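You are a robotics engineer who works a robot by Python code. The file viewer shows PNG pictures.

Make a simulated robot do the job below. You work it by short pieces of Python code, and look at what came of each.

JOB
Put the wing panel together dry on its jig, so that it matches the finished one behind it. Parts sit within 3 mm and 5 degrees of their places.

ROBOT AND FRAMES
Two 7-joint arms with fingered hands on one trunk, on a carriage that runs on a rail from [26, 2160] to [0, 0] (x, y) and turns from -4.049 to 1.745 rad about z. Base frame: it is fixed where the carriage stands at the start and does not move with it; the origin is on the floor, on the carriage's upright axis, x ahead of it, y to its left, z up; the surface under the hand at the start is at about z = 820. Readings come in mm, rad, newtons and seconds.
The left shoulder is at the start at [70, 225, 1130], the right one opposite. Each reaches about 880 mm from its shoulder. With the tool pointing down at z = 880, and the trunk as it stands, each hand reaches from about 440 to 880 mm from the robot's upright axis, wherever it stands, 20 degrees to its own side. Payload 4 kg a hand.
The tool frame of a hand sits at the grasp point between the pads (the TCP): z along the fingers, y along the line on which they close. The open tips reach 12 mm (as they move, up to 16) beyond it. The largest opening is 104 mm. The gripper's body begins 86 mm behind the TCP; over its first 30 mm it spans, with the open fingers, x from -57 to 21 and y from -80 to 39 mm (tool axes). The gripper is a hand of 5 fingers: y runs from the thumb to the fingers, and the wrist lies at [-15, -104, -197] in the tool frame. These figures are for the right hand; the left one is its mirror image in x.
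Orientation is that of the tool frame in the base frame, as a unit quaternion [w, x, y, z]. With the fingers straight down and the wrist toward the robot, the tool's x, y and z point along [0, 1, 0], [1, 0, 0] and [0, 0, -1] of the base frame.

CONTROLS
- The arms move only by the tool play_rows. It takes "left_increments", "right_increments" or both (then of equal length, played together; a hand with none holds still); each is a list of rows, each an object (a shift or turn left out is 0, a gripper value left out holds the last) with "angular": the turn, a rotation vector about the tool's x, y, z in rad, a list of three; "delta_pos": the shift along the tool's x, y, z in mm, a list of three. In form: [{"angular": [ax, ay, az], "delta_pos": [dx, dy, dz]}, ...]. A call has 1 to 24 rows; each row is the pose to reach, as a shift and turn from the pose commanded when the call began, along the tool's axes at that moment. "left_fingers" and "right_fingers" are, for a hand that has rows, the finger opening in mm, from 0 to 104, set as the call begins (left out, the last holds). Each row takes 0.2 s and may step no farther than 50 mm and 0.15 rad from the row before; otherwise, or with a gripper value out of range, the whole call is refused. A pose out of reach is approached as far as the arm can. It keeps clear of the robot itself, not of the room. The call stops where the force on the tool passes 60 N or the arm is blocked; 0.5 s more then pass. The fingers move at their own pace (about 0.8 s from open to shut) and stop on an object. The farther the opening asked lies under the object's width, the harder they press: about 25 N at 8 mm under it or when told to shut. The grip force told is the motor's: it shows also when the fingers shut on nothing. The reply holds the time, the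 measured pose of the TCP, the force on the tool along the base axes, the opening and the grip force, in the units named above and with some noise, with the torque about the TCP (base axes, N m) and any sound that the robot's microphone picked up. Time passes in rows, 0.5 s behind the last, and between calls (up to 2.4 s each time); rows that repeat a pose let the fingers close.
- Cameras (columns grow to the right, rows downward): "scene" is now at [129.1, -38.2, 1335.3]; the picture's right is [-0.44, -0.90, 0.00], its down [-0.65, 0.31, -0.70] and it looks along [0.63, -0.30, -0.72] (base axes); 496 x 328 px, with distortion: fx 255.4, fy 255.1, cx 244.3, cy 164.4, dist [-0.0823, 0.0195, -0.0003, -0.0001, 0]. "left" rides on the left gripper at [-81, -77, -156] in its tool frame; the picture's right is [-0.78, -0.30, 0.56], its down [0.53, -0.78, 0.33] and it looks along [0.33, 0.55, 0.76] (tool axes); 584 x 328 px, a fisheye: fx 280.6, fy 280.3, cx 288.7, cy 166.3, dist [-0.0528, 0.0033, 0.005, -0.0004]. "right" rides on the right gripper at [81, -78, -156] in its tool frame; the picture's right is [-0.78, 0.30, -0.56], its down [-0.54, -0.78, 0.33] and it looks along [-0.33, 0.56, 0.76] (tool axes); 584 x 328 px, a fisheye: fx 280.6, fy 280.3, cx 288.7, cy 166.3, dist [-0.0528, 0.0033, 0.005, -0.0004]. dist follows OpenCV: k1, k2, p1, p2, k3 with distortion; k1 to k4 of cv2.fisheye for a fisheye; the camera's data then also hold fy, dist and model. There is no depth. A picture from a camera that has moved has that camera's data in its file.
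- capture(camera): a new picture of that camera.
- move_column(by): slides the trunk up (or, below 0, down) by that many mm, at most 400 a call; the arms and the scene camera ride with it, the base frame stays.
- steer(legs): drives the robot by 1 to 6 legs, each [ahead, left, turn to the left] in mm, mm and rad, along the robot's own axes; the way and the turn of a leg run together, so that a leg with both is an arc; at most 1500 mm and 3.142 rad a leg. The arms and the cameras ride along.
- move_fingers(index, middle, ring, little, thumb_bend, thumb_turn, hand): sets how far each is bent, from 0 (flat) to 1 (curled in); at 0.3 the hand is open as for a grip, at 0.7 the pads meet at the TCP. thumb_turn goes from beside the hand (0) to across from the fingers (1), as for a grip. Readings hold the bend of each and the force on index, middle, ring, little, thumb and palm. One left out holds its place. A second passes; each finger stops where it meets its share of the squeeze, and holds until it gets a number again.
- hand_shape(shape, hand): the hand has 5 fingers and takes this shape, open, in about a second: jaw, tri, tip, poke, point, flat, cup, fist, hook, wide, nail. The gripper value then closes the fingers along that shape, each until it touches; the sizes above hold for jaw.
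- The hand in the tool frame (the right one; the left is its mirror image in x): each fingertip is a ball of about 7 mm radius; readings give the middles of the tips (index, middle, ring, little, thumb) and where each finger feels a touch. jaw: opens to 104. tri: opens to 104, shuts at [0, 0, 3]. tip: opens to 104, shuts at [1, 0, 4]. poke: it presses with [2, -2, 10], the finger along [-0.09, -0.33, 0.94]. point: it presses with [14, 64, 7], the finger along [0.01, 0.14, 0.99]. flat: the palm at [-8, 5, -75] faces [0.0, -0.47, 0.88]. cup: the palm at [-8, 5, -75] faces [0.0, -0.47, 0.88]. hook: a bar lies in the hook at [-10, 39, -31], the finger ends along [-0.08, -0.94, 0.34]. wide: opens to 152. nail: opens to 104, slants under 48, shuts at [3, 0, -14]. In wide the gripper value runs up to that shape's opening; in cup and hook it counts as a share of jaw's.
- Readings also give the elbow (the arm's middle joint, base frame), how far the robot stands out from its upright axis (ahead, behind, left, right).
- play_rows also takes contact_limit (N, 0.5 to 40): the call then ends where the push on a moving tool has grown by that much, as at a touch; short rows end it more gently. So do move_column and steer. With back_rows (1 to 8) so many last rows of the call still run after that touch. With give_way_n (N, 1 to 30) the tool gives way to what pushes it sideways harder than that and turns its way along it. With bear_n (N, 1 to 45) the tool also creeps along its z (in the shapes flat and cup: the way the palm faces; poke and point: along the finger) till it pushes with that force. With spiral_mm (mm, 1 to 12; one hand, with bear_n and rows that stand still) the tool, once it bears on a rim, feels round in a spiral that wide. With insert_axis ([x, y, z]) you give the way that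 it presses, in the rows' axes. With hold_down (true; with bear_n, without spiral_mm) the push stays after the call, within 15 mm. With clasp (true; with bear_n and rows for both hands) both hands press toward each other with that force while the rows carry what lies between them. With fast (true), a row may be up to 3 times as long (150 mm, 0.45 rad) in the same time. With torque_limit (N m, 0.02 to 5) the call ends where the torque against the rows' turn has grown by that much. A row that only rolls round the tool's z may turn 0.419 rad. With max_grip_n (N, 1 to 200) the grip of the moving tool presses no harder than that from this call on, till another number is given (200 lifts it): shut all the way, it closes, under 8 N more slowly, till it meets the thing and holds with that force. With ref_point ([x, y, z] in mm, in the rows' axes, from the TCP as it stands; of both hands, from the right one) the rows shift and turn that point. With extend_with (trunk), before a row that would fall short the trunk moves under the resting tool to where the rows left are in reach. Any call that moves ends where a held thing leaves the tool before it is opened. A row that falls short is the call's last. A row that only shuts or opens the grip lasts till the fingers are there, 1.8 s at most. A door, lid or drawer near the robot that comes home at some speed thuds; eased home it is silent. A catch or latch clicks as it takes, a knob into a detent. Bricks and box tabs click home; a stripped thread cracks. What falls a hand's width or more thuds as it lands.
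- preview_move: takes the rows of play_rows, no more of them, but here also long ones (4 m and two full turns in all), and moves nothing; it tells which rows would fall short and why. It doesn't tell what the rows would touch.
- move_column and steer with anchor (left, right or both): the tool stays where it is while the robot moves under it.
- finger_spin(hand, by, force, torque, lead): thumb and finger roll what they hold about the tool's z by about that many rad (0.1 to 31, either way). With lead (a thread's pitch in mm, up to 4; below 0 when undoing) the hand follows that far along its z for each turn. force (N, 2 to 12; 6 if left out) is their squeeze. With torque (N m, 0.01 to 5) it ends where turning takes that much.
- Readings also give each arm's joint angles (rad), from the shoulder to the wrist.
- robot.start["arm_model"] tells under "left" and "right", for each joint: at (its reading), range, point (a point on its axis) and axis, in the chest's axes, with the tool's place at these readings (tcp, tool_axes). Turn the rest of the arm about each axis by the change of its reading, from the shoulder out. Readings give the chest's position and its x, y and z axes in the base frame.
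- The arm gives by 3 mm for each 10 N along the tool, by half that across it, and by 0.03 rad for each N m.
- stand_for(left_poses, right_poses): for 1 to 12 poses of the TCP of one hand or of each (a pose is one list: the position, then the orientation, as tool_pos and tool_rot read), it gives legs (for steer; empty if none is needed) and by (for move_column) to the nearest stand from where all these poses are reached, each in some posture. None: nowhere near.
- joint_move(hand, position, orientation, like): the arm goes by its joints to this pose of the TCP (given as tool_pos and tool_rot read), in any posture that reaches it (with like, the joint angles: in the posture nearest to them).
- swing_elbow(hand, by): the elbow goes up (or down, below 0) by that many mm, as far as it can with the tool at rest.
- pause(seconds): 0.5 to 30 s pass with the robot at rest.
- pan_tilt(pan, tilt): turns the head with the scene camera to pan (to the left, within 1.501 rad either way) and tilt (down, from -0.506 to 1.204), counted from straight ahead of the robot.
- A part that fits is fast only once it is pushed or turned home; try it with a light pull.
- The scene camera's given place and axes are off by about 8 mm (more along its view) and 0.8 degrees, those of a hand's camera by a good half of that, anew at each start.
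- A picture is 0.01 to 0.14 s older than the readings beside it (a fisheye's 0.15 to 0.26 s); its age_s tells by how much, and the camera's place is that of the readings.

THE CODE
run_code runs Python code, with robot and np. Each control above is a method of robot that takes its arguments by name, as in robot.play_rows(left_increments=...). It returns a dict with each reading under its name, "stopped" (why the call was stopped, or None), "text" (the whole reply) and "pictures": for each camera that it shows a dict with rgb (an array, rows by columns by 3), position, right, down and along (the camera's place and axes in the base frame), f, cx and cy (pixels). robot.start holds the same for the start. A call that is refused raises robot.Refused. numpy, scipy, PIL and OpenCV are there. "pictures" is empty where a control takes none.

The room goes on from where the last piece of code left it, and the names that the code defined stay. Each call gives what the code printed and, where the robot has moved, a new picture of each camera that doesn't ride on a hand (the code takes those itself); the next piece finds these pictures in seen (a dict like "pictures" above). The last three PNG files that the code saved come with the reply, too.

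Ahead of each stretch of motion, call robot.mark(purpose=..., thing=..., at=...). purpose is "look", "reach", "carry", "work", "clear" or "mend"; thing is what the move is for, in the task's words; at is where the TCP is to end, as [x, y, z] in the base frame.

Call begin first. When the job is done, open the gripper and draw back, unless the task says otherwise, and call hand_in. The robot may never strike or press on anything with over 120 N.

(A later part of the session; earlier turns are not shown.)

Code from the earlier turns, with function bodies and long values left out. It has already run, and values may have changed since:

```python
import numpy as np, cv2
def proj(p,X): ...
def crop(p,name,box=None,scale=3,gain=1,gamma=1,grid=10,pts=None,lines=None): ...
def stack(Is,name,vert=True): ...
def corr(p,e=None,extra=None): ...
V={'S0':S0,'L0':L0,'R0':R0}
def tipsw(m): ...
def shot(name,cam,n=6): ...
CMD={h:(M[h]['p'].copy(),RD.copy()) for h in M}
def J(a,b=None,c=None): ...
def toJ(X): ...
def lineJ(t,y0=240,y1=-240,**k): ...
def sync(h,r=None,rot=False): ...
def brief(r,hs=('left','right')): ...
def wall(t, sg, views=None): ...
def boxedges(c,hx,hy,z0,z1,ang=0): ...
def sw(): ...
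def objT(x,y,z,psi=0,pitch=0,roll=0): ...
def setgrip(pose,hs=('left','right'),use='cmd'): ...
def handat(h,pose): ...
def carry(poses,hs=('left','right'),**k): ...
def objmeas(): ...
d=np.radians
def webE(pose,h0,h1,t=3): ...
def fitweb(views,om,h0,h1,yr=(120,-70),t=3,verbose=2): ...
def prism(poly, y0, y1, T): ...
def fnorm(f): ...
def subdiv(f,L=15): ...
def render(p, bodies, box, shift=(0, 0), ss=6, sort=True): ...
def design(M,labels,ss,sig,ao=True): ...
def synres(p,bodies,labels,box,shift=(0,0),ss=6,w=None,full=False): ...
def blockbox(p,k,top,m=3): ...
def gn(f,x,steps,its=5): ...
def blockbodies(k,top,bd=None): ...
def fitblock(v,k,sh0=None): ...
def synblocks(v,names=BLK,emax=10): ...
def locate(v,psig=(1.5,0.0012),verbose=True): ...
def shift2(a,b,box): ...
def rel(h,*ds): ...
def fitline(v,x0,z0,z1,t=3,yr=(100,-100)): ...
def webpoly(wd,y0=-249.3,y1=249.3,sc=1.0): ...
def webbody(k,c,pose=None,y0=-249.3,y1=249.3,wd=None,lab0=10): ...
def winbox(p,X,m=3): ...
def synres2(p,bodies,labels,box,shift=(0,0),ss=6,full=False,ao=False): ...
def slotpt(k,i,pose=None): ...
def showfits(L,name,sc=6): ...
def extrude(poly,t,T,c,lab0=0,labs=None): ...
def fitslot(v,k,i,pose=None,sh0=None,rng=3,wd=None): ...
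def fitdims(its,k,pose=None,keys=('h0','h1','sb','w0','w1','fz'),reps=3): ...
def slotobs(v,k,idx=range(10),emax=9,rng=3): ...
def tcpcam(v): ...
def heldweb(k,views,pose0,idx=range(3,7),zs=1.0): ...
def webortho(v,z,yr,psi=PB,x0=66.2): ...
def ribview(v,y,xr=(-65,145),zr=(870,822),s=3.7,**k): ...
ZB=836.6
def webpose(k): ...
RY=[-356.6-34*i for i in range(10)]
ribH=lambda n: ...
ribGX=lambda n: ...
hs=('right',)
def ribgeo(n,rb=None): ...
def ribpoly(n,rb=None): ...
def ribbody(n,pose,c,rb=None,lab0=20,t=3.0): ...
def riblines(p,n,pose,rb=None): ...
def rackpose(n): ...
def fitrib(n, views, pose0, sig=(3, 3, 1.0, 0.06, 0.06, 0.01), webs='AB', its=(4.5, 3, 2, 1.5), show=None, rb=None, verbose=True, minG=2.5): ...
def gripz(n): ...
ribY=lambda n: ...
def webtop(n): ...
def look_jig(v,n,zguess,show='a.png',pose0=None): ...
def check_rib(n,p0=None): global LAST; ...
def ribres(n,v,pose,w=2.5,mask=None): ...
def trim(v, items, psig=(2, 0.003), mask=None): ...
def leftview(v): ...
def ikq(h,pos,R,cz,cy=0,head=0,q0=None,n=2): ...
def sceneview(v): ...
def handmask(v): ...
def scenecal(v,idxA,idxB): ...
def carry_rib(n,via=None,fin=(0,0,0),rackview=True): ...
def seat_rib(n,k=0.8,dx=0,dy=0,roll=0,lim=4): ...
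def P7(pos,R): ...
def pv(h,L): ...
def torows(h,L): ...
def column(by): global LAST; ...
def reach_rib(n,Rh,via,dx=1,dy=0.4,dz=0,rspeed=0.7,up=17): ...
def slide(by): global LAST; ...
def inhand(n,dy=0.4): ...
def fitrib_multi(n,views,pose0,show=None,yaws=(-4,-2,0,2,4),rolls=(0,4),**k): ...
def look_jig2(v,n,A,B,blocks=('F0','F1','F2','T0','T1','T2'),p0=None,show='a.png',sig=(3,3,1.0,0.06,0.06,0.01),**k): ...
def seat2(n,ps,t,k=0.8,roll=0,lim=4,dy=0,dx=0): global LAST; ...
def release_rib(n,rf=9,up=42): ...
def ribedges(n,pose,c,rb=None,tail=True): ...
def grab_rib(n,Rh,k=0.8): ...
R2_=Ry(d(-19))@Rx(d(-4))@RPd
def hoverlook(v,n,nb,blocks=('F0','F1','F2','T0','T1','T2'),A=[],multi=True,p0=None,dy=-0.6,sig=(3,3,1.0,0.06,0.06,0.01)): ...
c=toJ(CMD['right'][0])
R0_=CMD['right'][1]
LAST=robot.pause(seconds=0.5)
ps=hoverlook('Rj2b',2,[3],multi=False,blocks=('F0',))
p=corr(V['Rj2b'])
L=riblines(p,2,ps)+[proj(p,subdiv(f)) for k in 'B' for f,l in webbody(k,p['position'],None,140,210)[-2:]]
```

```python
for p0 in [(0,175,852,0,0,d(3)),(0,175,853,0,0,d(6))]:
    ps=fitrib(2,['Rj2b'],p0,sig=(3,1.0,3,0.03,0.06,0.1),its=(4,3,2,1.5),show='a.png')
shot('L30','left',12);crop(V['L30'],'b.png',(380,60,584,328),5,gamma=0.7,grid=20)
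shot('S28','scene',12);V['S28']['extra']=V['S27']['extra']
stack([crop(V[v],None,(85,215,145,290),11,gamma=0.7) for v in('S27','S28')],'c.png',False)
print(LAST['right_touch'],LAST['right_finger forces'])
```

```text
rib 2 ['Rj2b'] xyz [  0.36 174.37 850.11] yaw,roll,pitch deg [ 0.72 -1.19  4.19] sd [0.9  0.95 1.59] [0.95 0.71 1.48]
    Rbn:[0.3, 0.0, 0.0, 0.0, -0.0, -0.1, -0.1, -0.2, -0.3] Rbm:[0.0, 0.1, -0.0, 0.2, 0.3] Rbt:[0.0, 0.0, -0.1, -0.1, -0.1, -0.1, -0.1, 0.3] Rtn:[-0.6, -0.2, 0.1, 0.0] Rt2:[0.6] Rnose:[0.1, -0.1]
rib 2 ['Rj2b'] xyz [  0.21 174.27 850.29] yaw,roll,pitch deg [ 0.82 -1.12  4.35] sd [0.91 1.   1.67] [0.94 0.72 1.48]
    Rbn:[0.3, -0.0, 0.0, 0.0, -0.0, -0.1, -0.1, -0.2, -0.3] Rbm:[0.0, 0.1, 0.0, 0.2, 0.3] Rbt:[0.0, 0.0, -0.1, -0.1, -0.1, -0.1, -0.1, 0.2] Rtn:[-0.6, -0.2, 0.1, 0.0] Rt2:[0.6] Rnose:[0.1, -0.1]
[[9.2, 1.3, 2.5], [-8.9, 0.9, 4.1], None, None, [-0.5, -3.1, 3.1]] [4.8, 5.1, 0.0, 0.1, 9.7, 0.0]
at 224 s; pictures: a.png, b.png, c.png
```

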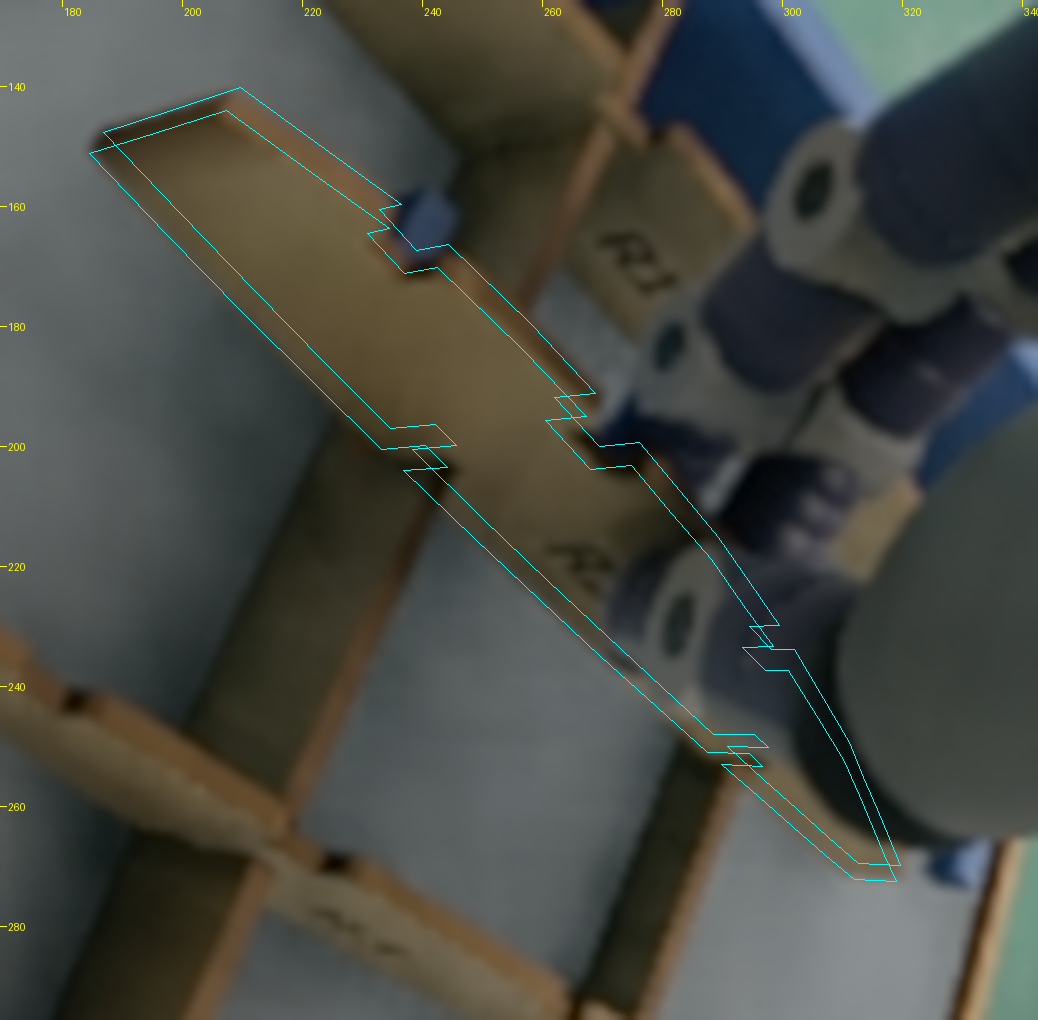

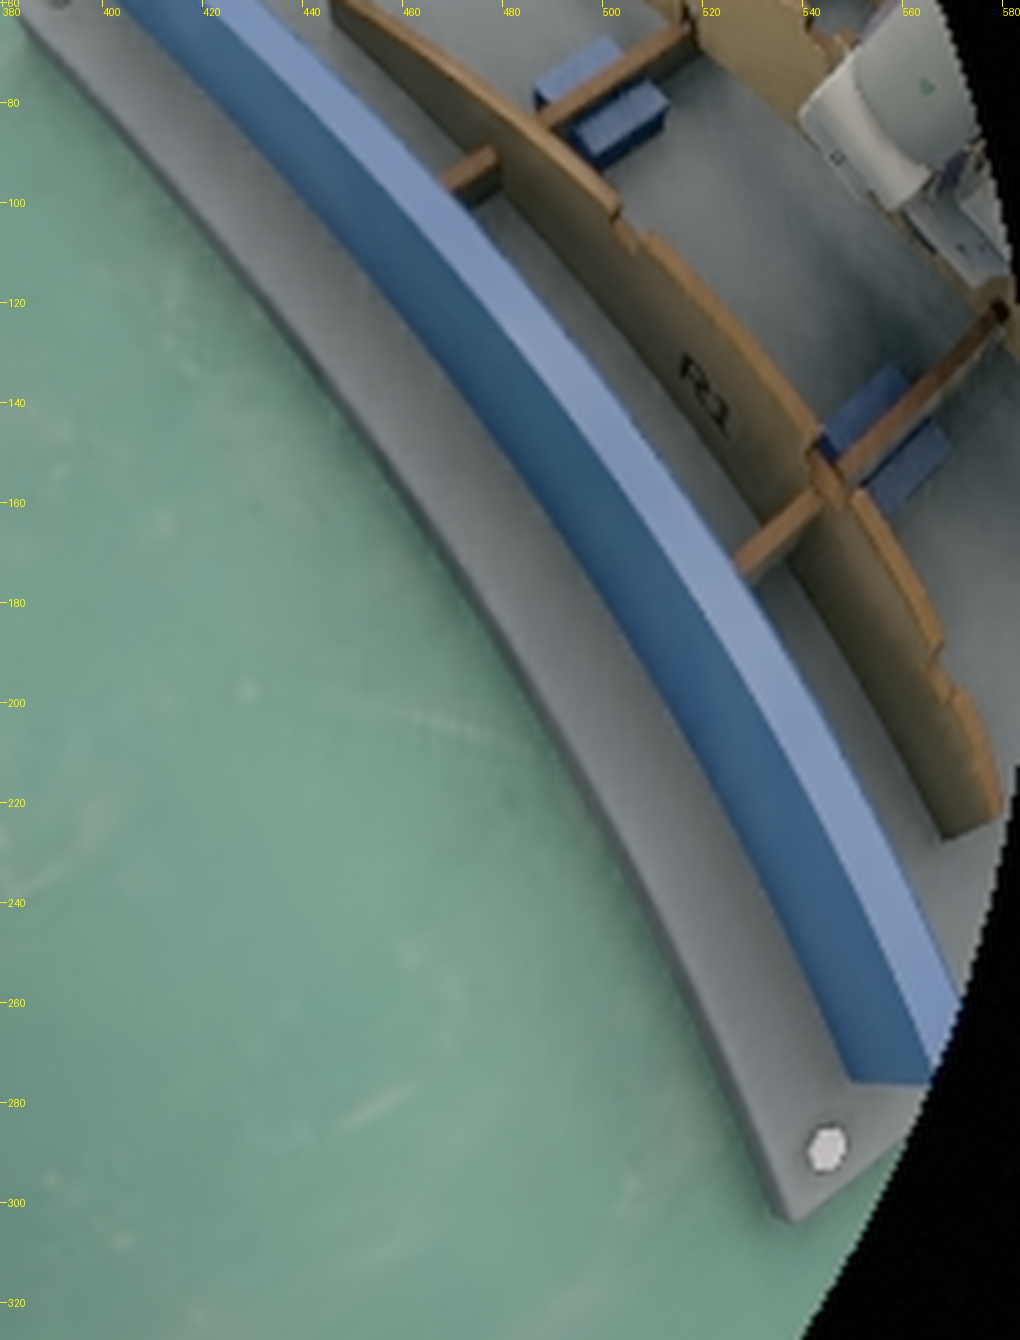

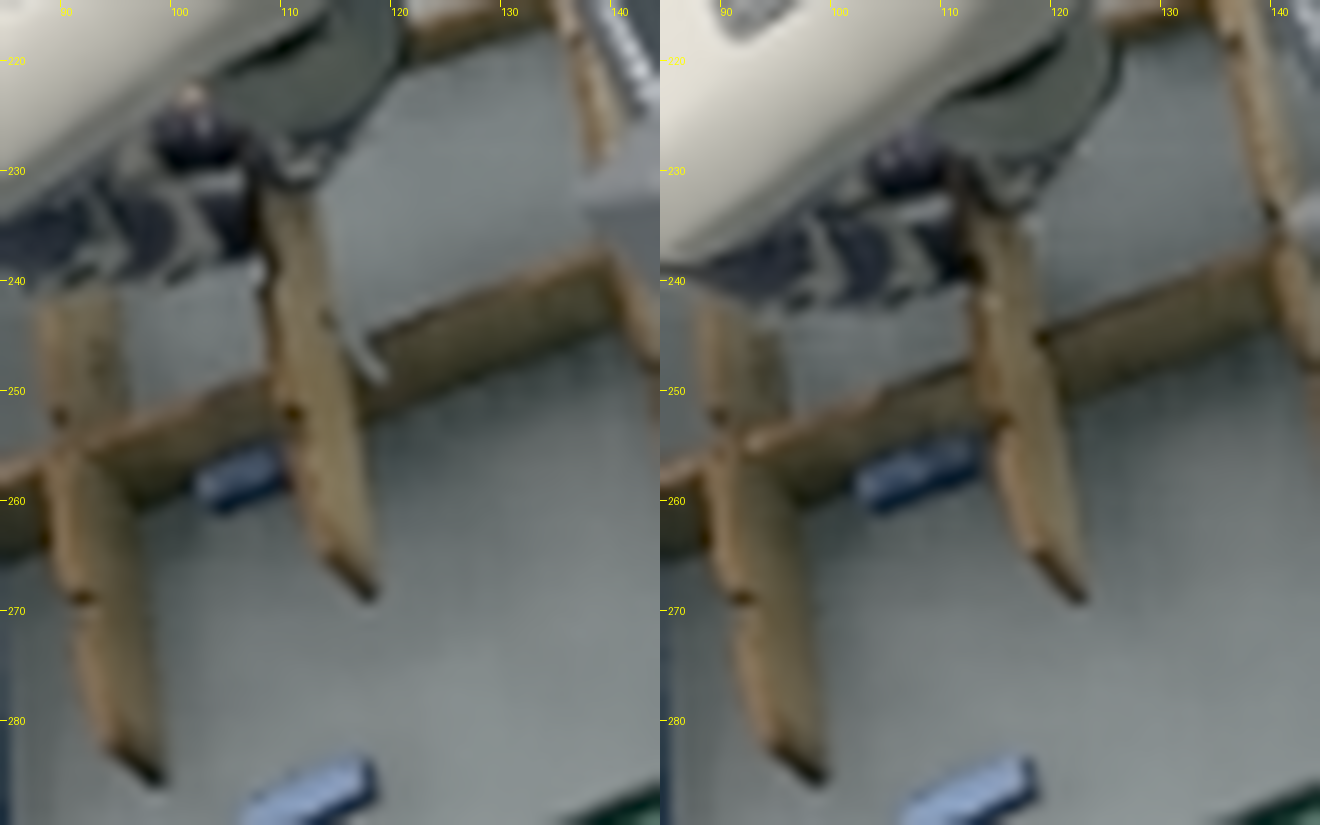

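```python
v='L30';V[v]['extra']=np.zeros(6);m=np.zeros((328,584),np.uint8);cv2.fillPoly(m,[np.array([(538,84),(560,55),(584,55),(584,120),(570,118),(552,103)],np.int32)],1);V[v]['xmask']=m>0
r1=fitrib(1,[v],(0,225,ZB,0,0,0),sig=(1,2,0.3,0.02,0.1,0.004),its=(3,2,1.5))
trim(v,[(1,(0,225.1,ZB,0,0,0))],psig=(2,0.001),mask=m>0)
ps=fitrib(2,['Rj2b',v],(0,173.5,852,0,0,d(5)),sig=(3,3,3,0.03,0.06,0.1),its=(4,3,2,1.5),show='a.png')
p=corr(V[v]);L=riblines(p,2,ps)+[proj(p,subdiv(f)) for k in 'AB' for f,l in webbody(k,p['position'],None,150,215)[-2:]]
stack([crop(p,None,(544,100,584,140),16,gamma=0.7,lines=L),crop(p,None,(544,100,584,140),16,gamma=0.7)],'b.png',False)
stack([crop(p,None,(495,45,535,85),16,gamma=0.7,lines=L),crop(p,None,(495,45,535,85),16,gamma=0.7)],'c.png',False)
```

```text
rib 1 ['L30'] xyz [  0.05 225.22 836.6 ] yaw,roll,pitch deg [-0.09  0.77  0.  ] sd [0.97 1.06 0.3 ] [0.35 2.18 0.23]
    Ltn:[0.1] Lt1:[0.1, -0.1, -0.0] Lt2:[-0.0, -0.0] Lt3:[-0.0] Ltt:[0.2, -0.0, -0.0, -0.0, -0.1, -0.0, 0.1]
L30 [0.61 0.46 0.07] [-0.   -0.01 -0.01] [-0.  -0.7 -0.3  0.2  0.4  0.   0.  -0.  -0.1  0.1  0.3]
rib 2 ['Rj2b', 'L30'] xyz [ -1.32 172.87 852.73] yaw,roll,pitch deg [1.49 0.33 5.65] sd [0.29 0.21 0.35] [0.13 0.5  0.22]
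    Rbn:[0.2, -0.1, -0.0, -0.1, -0.1, -0.1, -0.2, -0.2, -0.3] Rbm:[0.0, 0.1, -0.0, 0.2, 0.3] Rbt:[-0.0, 0.0, -0.1, -0.1, -0.1, -0.1, -0.0] Rtn:[-0.4, 0.1, 0.4, 0.3] Rt2:[0.9] Rnose:[-0.0, 0.3] Lbm:[0.0, -0.0, -0.0, 0.1] Lbt:[0.1, 0.1, 0.2, 0.3, 0.3, 0.3, 0.3, 0.3, 0.2] Lt3:[-0.8] Ltt:[-0.9, -1.1, -1.2, -1.3, -1.3, -1.2, -1.1]
at 224 s; pictures: a.png, b.png, c.png
```

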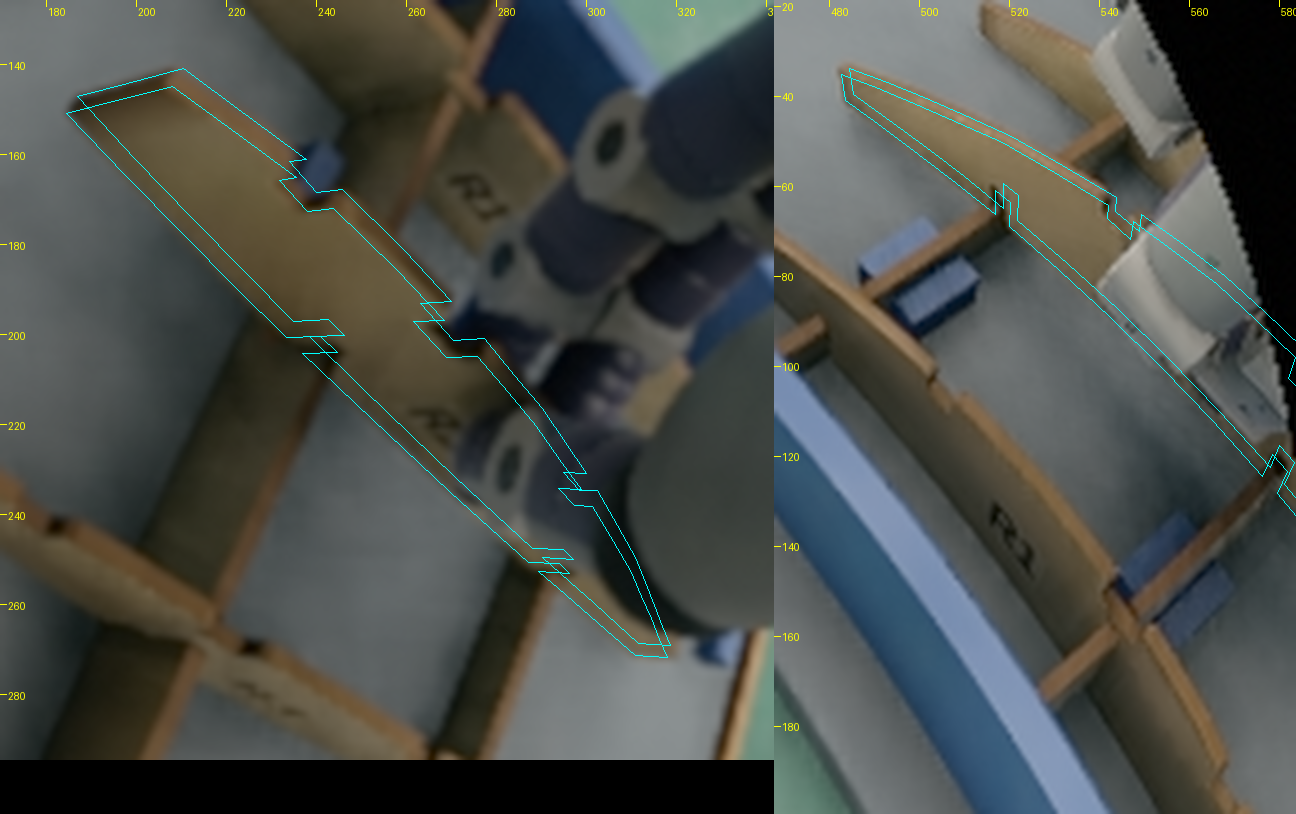

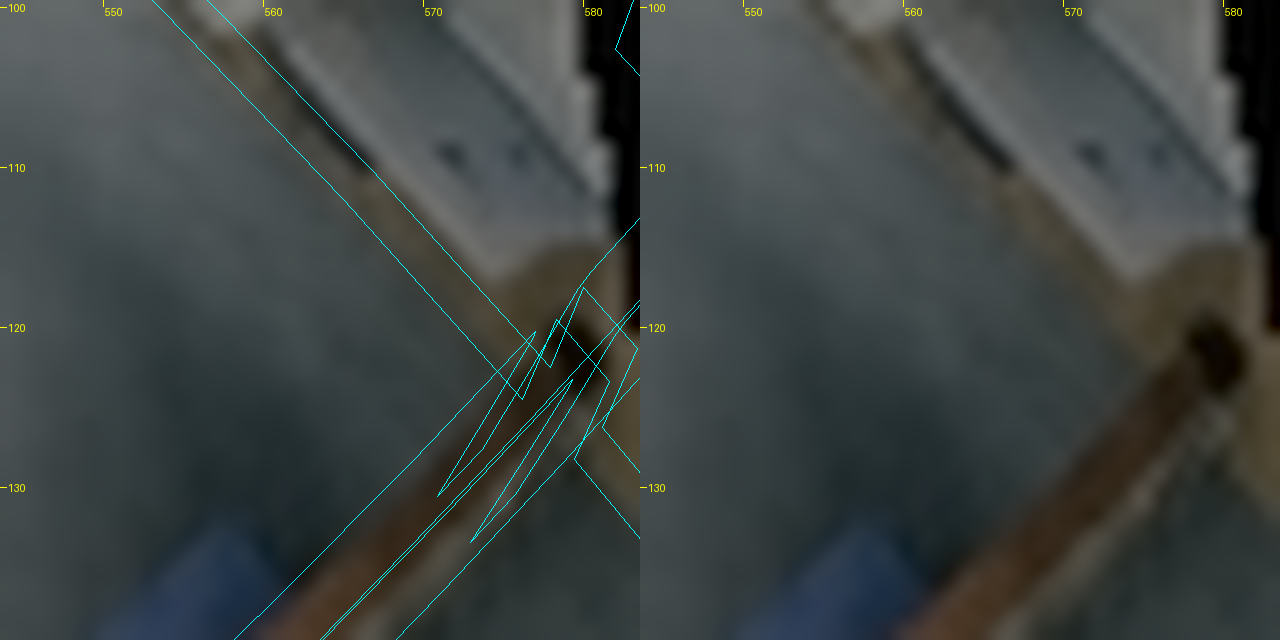

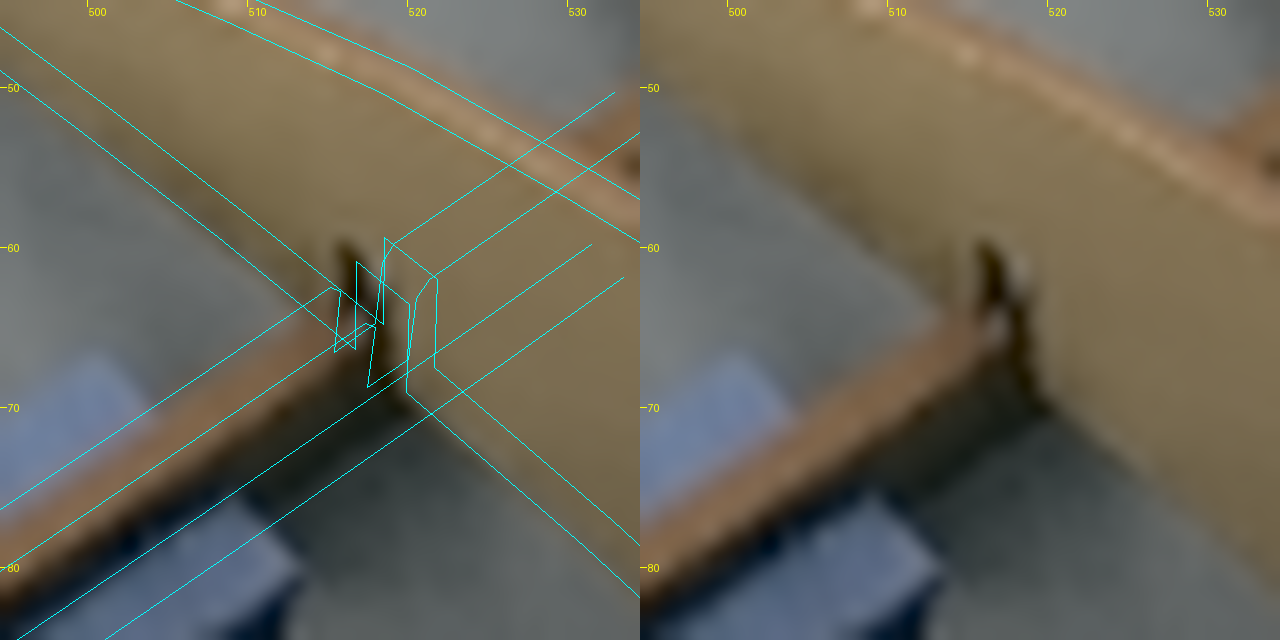

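```python
setgrip((-1.0,172.9,852.7,d(1.5),d(0.3),d(5.65)),hs)
carry([(-0.8,173.4,854.4,d(1.3),0,d(5.3)),(-0.6,175.2,854.4,d(0.2),0,d(4.5)),(0,175.2,849,d(0.2),0,d(0.8)),(0,175.1,ZB-2,d(0.2),0,d(0.3))],hs,speed=14,rspeed=0.1,contact_limit=4,ease=False,smooth=0.02)
LAST=robot.pause(seconds=0.5);brief(LAST,hs)
ps=hoverlook('Rs2',2,[3],multi=False,blocks=('F0',),sig=(1,1,2,0.02,0.06,0.05))
shot('L31','left',12);stack([crop(V[v],None,(470,20,584,140),6,gamma=0.7) for v in('L30','L31')],'b.png',False)
```

```text
STOPPED: stopped in row 11 (right hand): the force on the tool changed by as much as was asked; the commanded pose now lies on the row's line, as far along as the tool got
right J [ 21.35 175.36 865.8 ] err [-2.   -0.23  0.03] [0.   0.05 0.13] F [-0.7  0.5  1.9] T [-0.01  0.02 -0.02] gap 0.0 grip 10.0 ff [4.9, 5.1, 0.1, 0.1, 9.8, 0.0]
right J [ 21.45 175.36 865.8 ] err [-1.9  -0.23  0.03] [0.   0.05 0.13] F [-0.8 -0.3  1.3] T [ 0.02  0.02 -0.02] gap 0.0 grip 10.3 ff [4.9, 5.1, 0.0, 0.0, 9.9, 0.0]
Rs2 [('F0', [-2.3, -1.3], 3.1, 0.76, '')]
Rs2 cam [1.46 0.24 0.62] [ 0.   -0.01 -0.  ] tcp shift [1.48 0.23 0.64] res [0. 0.]
tcp [ 23.03 175.27 865.03] cmd [ 23.35 175.59 865.77] read [ 21.45 175.36 865.8 ]
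rib 3 ['Rs2'] xyz [ -0.09 124.77 836.75] yaw,roll,pitch deg [ 0.32 -0.   -0.4 ] sd [0.41 0.09 0.32] [0.1  0.43 0.33]
    Rbn:[-0.1, 0.2, 0.1, 0.1, 0.1, 0.2, 0.0, -0.0, -0.1] Rbm:[-0.2, -0.1, -0.1, 0.0, -0.1, -0.1, -0.1, -0.2, -0.1] Rbt:[-0.2, -0.1, -0.1, 0.3] Rtn:[-0.4, -0.3, -0.3] Rt3:[0.2] Rtt:[0.3, 0.4, 0.5, 0.4, 0.3, 0.2] Rnose:[0.2]
rib 2 ['Rs2'] xyz [ -0.42 175.33 837.7 ] yaw,roll,pitch deg [-0.53  1.15 -0.85] sd [0.81 0.73 1.2 ] [0.75 0.62 1.27]
    Rbn:[0.2, 0.1, -0.0, 0.1, 0.2, -0.0, -0.0, -0.2, -0.2] Rbm:[-0.2, -0.1] Rbt:[-0.0, -0.1, 0.1, 0.1, 0.1] Rtn:[-0.5, -0.0, 0.3, 0.1] Rnose:[0.0]
at 227 s; pictures: scene, a.png, b.png
```

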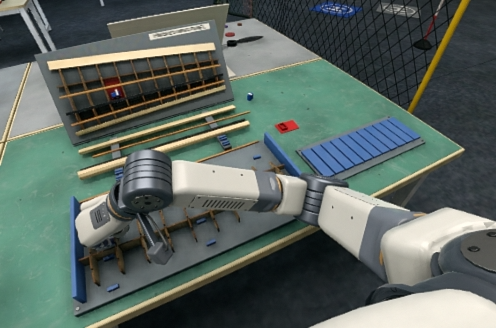

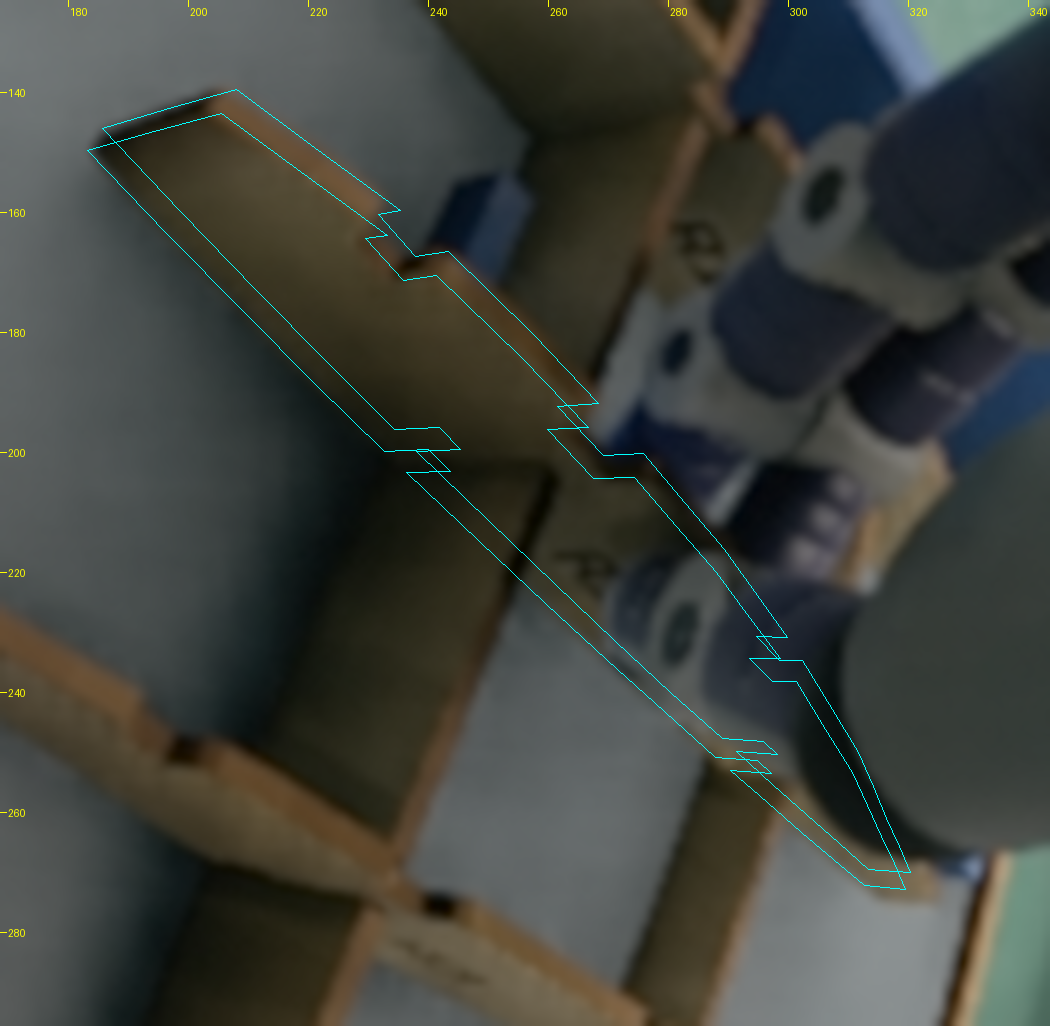

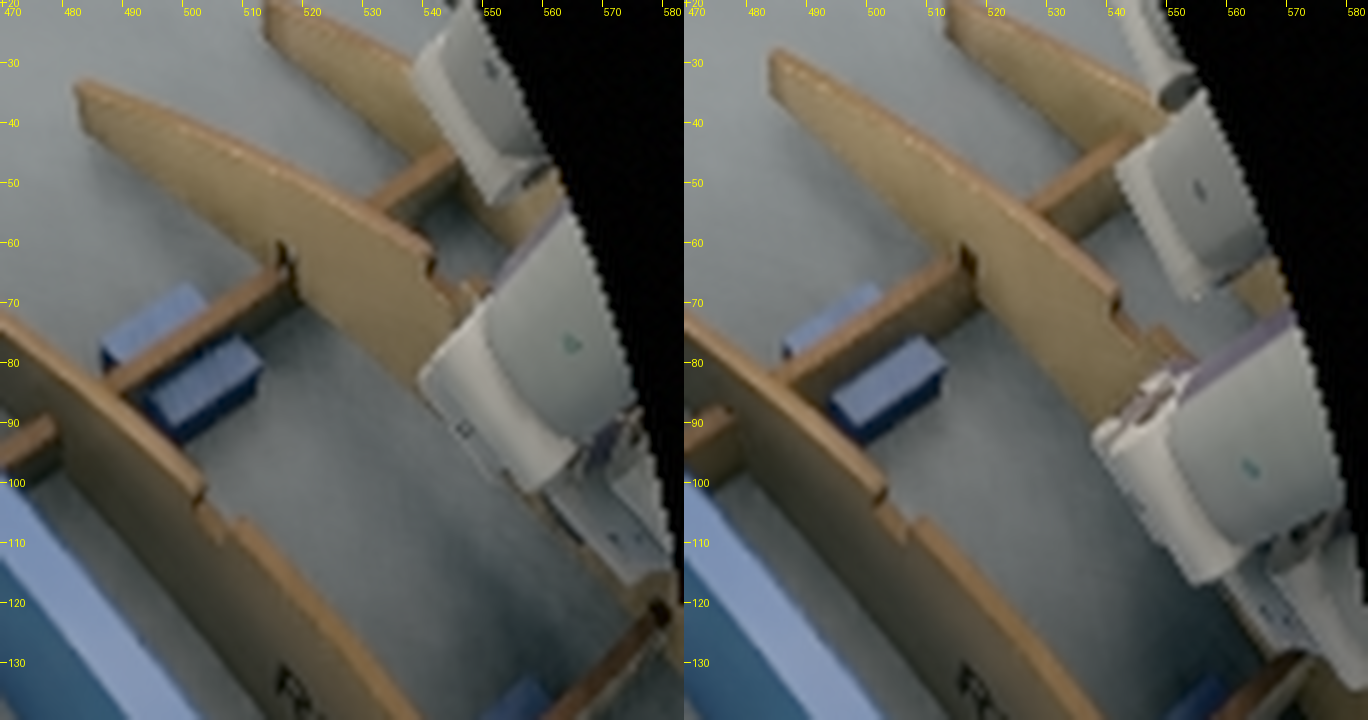

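```python
v='L31';V[v]['extra']=np.zeros(6);m=np.zeros((328,584),np.uint8);cv2.fillPoly(m,[np.array([(536,90),(540,45),(545,20),(584,20),(584,135),(552,120)],np.int32)],1);V[v]['xmask']=m>0
trim(v,[(1,(0,225.1,ZB,0,0,0))],psig=(2,0.001),mask=m>0)
ps=fitrib(2,['Rs2',v],(0,174.5,838.5,0,0,d(-2.5)),sig=(1,3,3,0.03,0.06,0.1),its=(4,3,2,1.5),show='a.png')
Is=[]
for u in('L30','L31'):
    p=corr(V[u]);L=[proj(p,subdiv(f)) for f,l in webbody('B',p['position'],None,100,249.3)[-2:]]
    Is.append(crop(p,None,(460,40,550,105),8,gamma=0.7,lines=L))
stack(Is,'b.png',False)
Is=[]
for u in('Rj2b','Rs2'):
    p=corr(V[u]);L=[proj(p,subdiv(f)) for f,l in webbody('B',p['position'],None,50,200)[-2:]]
    Is.append(crop(p,None,(240,240,330,328),8,gamma=0.7,lines=L))
stack(Is,'c.png',False)
```

```text
L31 [0.38 0.28 0.05] [-0. -0. -0.] [ 0.1 -0.5 -0.2  0.1  0.3  0.2 -0.1 -0.  -0.1 -0.   0.2]
rib 2 ['Rs2', 'L31'] xyz [  0.29 174.9  838.47] yaw,roll,pitch deg [-1.44  1.62 -2.45] sd [0.28 0.13 0.21] [0.09 0.55 0.15]
    Rbn:[0.1, 0.0, -0.0, 0.1, 0.1, -0.1, -0.1, -0.3, -0.2] Rbm:[-0.3] Rbt:[-0.1, -0.1, 0.0, 0.0, -0.0, 0.1] Rtn:[-0.2, 0.2, 0.5, 0.3] Rnose:[0.1] Lbn:[-0.2] Lbm:[0.1, 0.0, 0.2, 0.1] Lbt:[0.1, 0.1, 0.2, 0.2, 0.2, 0.1, 0.2, 0.2, 0.1] Ltt:[-0.6, -0.8, -1.0, -1.0, -1.2, -1.1, -1.1]
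at 227 s; pictures: a.png, b.png, c.png
```

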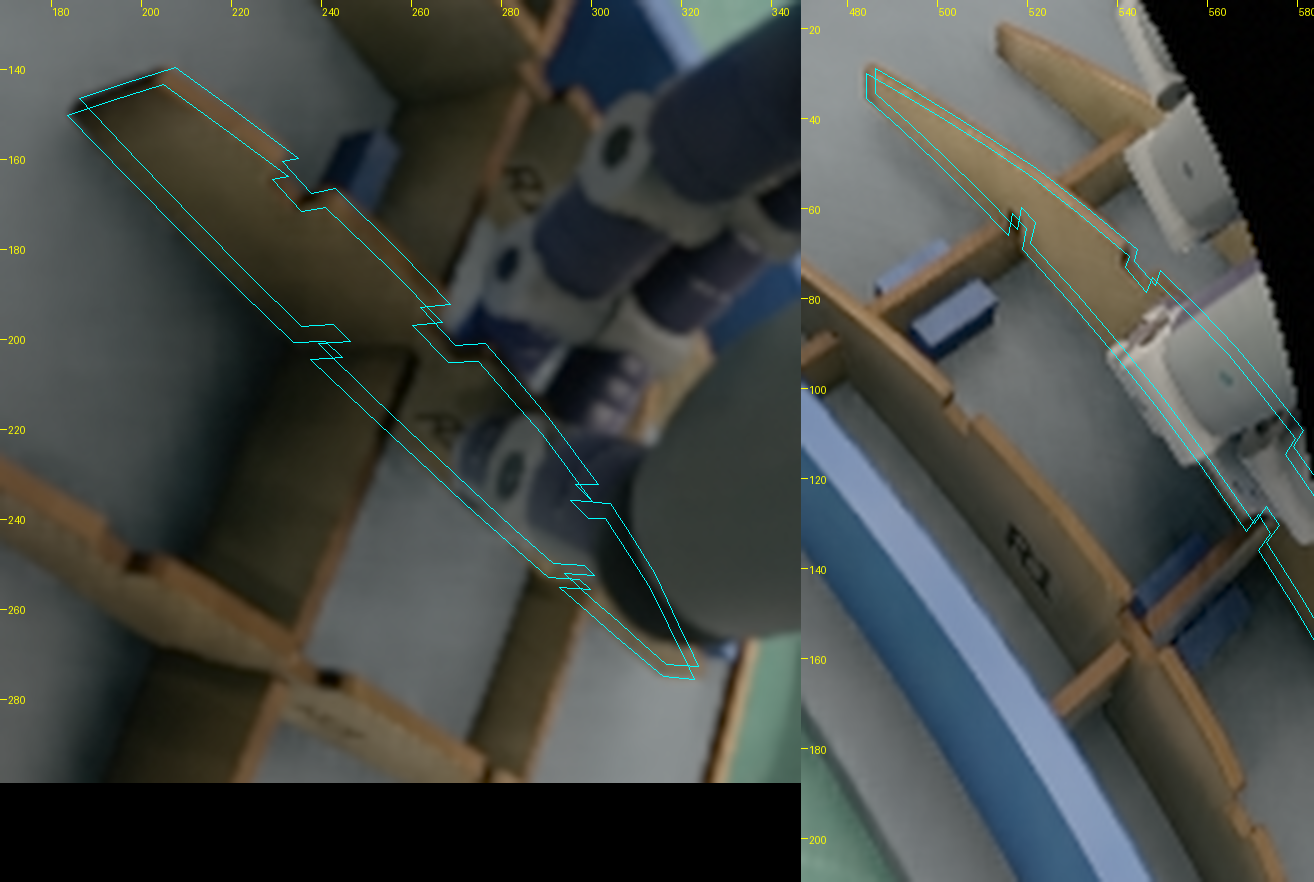

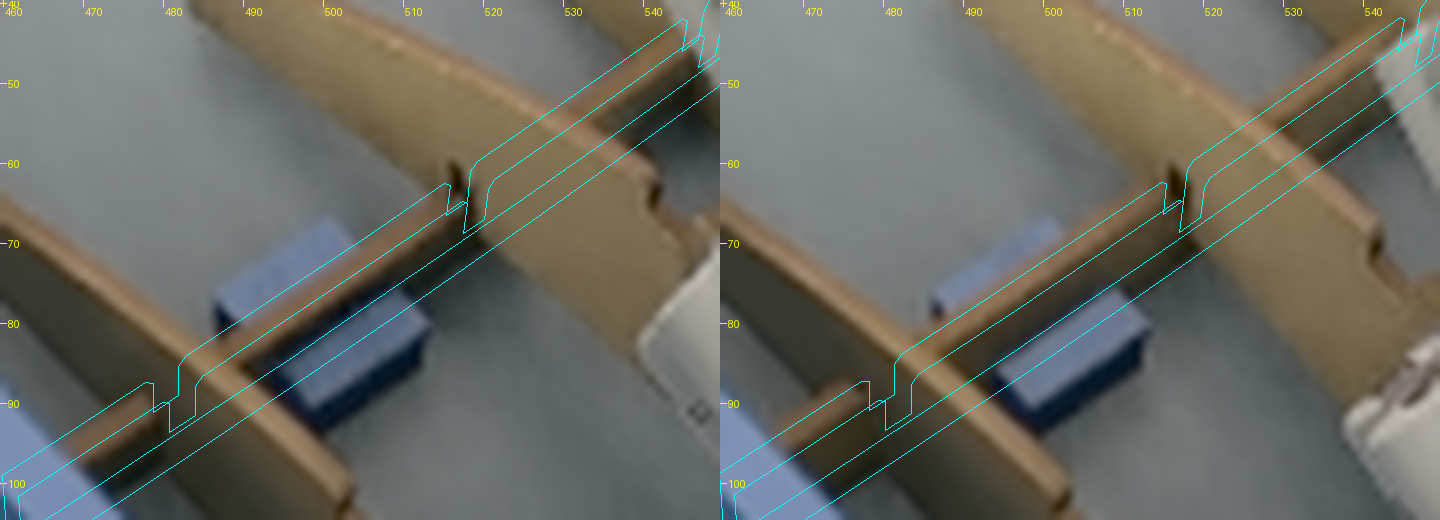

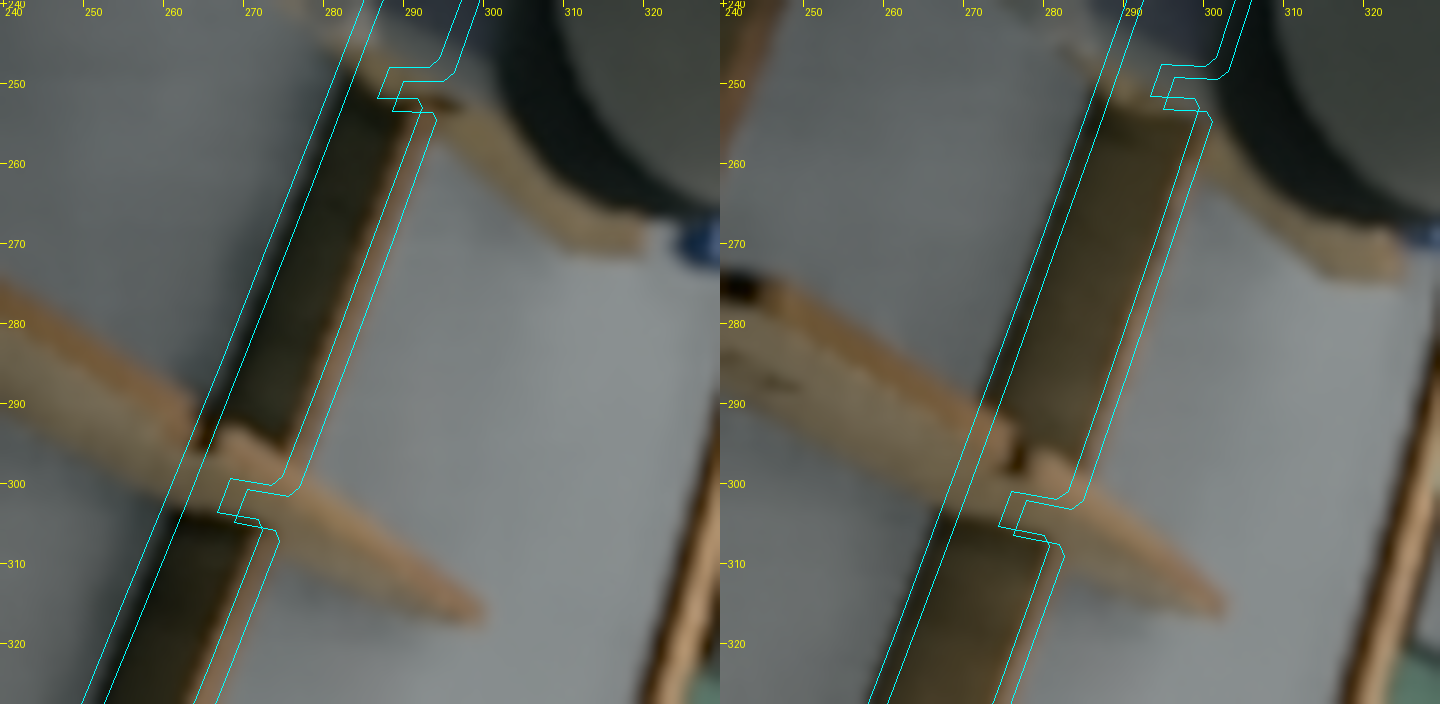

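```python
setgrip((0.3,174.9,838.5,d(-1.2),d(1.0),d(-2.0)),hs)
carry([(0.1,175.0,841.0,d(-0.9),d(1.0),d(-2.0)),(0,175.2,841.3,d(0.2),d(0.3),d(-1.8))],hs,speed=10,rspeed=0.06,contact_limit=4,ease=False,smooth=0.02)
LAST=robot.pause(seconds=0.5)
def both(vr,vl,p0):
    shot(vr,'right',12);synblocks(vr,['F0'],emax=7);locate(vr);print('tcp',toJ(tcpcam(vr)[0]),toJ(CMD['right'][0]))
    fitrib(3,[vr],(0,125,ZB,0,0,0),sig=(1,2,0.3,0.02,0.1,0.004),its=(3,2,1.5))
    shot(vl,'left',12);V[vl]['extra']=np.zeros(6);V[vl]['xmask']=V['L31']['xmask'];trim(vl,[(1,(0,225.1,ZB,0,0,0))],psig=(2,0.001),mask=V[vl]['xmask'])
    ps=fitrib(2,[vr,vl],p0,sig=(1,3,3,0.03,0.06,0.1),its=(4,3,2,1.5),show='a.png');print('rear y,z',ps[1]+76*ps[3],ps[2]-76*ps[5]);return ps
ps=both('Rs2b','L32',(0,175,841,0,0,d(-1.8)))
```

```text
right J [ 21.13 176.76 868.8 ] err [-1.99 -0.03  0.33] [0.08 0.03 0.01] F [-0.4 -0.3 -0.8] T [ 0.    0.02 -0.01] gap 0.0 grip 9.8 ff [4.7, 4.9, 0.0, 0.1, 9.5, 0.1]
Rs2b [('F0', [-0.8, -3.4], 3.6, 0.77, '')]
Rs2b cam [ 1.9  -0.93 -0.28] [-0.01 -0.01 -0.01] tcp shift [ 1.93 -0.96 -0.27] res [0. 0.]
tcp [ 22.78 175.68 868.  ] [ 23.12 176.78 868.47]
rib 3 ['Rs2b'] xyz [  0.38 124.51 836.8 ] yaw,roll,pitch deg [ 0.36 -0.33 -0.45] sd [0.4  0.09 0.33] [0.11 0.45 0.36]
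    Rbn:[0.2, -0.1, 0.1, 0.2, 0.0, -0.0, 0.2, 0.0, -0.0, -0.2] Rbm:[-0.1, -0.0, -0.1, -0.2, -0.1, -0.1, -0.2, -0.1, -0.2] Rbt:[-0.1, -0.1, -0.1, -0.1, 0.3] Rtn:[-0.5, -0.3, -0.4] Rt3:[0.4] Rtt:[0.3, 0.4, 0.5, 0.4, 0.4, 0.4] Rnose:[0.2]
L32 [0.26 0.24 0.01] [-0. -0. -0.] [ 0.1 -0.4 -0.1  0.2  0.3  0.  -0.1 -0.  -0.1  0.   0.2]
rib 2 ['Rs2b', 'L32'] xyz [  0.64 174.71 841.1 ] yaw,roll,pitch deg [ 0.03  0.78 -2.09] sd [0.25 0.13 0.21] [0.09 0.52 0.14]
    Rbn:[0.2, 0.2, 0.0, -0.0, -0.1, -0.1, -0.1, -0.1, -0.3, -0.1] Rbm:[-0.0, 0.1] Rbt:[-0.1, -0.1, -0.1, -0.1, 0.0, 0.0, 0.1, 0.2] Rtn:[-0.3, 0.3, 0.4, 0.3] Rnose:[-0.2, 0.4] Lbn:[-0.1] Lbm:[0.1, 0.1, 0.1] Lbt:[0.1, 0.1, 0.1, 0.1, 0.1, 0.2, 0.2, 0.2, 0.2, 0.2] Ltt:[-0.5, -0.8, -0.9, -1.0, -1.1, -1.1, -1.0]
rear y,z 174.75248801691345 843.8714966549835
at 229 s; pictures: scene, a.png
```

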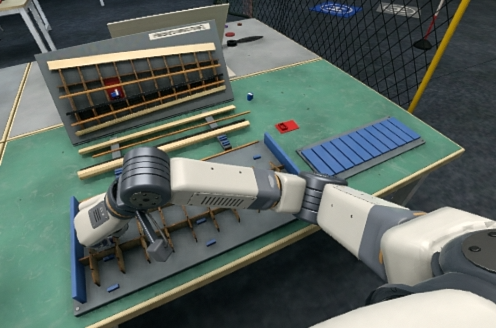

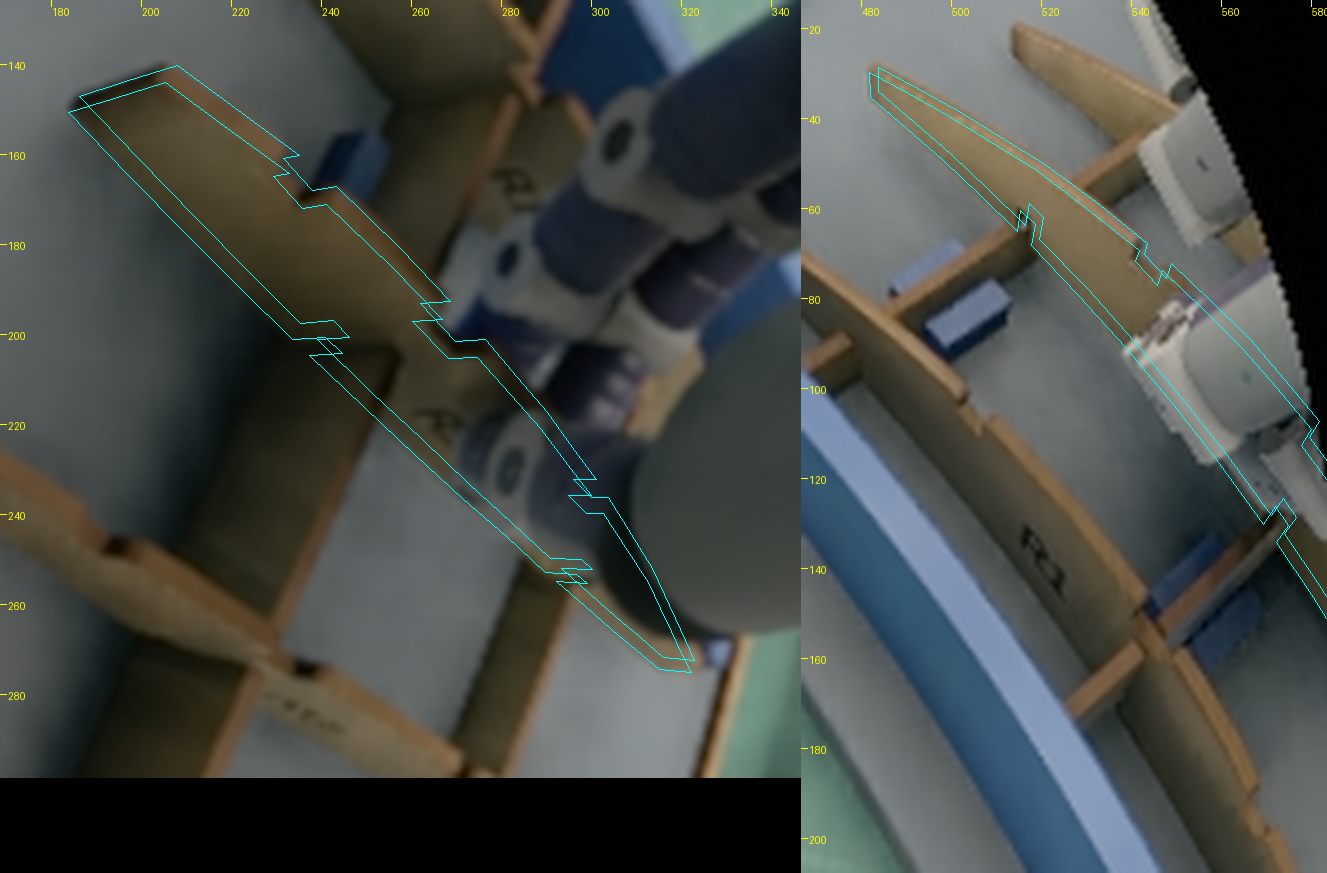

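```python
setgrip((0.6,174.7,841.1,d(0.0),d(0.5),d(-2.1)),hs)
carry([(0.2,174.9,840.8,d(0.1),d(0.3),d(-1.6)),(0.1,174.9,837.5,d(0.1),0,0),(0.1,174.9,ZB-2.5,d(0.1),0,0)],hs,speed=10,rspeed=0.06,contact_limit=4,ease=False,smooth=0.02)
LAST=robot.pause(seconds=0.5);brief(LAST,hs)
ps=both('Rs2c','L33',(0,175,837,0,0,0))
```

```text
right J [ 21.23 176.66 863.4 ] err [-2.38 -0.61  2.79] [ 0.05 -0.56 -0.07] F [-0.5 -0.1  3.9] T [ 0.01  0.01 -0.02] gap 0.2 grip 9.8 ff [4.5, 4.9, 0.0, 0.0, 9.9, 0.0]
right J [ 21.23 176.76 863.4 ] err [-2.38 -0.51  2.79] [ 0.05 -0.56 -0.07] F [-0.5 -0.8  5.4] T [-0.02 -0.01  0.01] gap 0.2 grip 9.9 ff [4.6, 4.9, 0.1, 0.1, 10.0, 0.0]
Rs2c [('F0', [-0.5, -2.2], 3.0, 0.77, '')]
Rs2c cam [ 1.17 -0.6  -0.2 ] [-0. -0. -0.] tcp shift [ 1.19 -0.62 -0.2 ] res [0. 0.]
tcp [ 23.51 176.6  862.05] [ 23.61 177.26 860.61]
rib 3 ['Rs2c'] xyz [  0.41 124.75 836.83] yaw,roll,pitch deg [ 0.2  -1.41 -0.62] sd [0.39 0.09 0.35] [0.12 0.46 0.41]
    Rbn:[0.0, 0.0, 0.2, 0.1, 0.0, 0.2, 0.1, 0.1, -0.1, -0.1] Rbm:[-0.1, -0.1, -0.2, -0.1, -0.1, -0.0, -0.1, -0.1, -0.2] Rbt:[-0.1, -0.1, -0.0, -0.1, 0.2] Rtn:[-0.6, -0.3, -0.4] Rt3:[0.4] Rtt:[0.5, 0.5, 0.5, 0.5, 0.5, 0.2] Rnose:[0.2]
L33 [-0.5  -0.6   0.04] [0.   0.01 0.01] [ 0.4 -0.2  0.2  0.3  0.4  0.1 -0.1 -0.2 -0.3 -0.3 -0.3]
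rib 2 ['Rs2c', 'L33'] xyz [  0.08 174.88 836.95] yaw,roll,pitch deg [ 0.4  -0.08  0.15] sd [0.25 0.14 0.24] [0.1  0.5  0.16]
    Rbn:[-0.0, 0.2, -0.1, -0.0, -0.1, -0.1, -0.1, -0.1] Rbm:[0.0] Rbt:[0.1, -0.0, -0.0, -0.1, -0.1] Rtn:[-0.3, 0.1, 0.5, 0.2] Rnose:[-0.2, 0.3] Lbn:[-0.4] Lbm:[0.5, 0.2, 0.1, 0.1, 0.0, -0.1] Lbt:[0.1, 0.1, 0.2, 0.1, 0.1, 0.1, 0.1, 0.2, 0.1] Ltt:[-0.2, -0.5, -0.6, -0.7, -0.8, -0.8, -0.8]
rear y,z 175.40631068230743 836.7570827553462
at 231 s; pictures: scene, a.png
```

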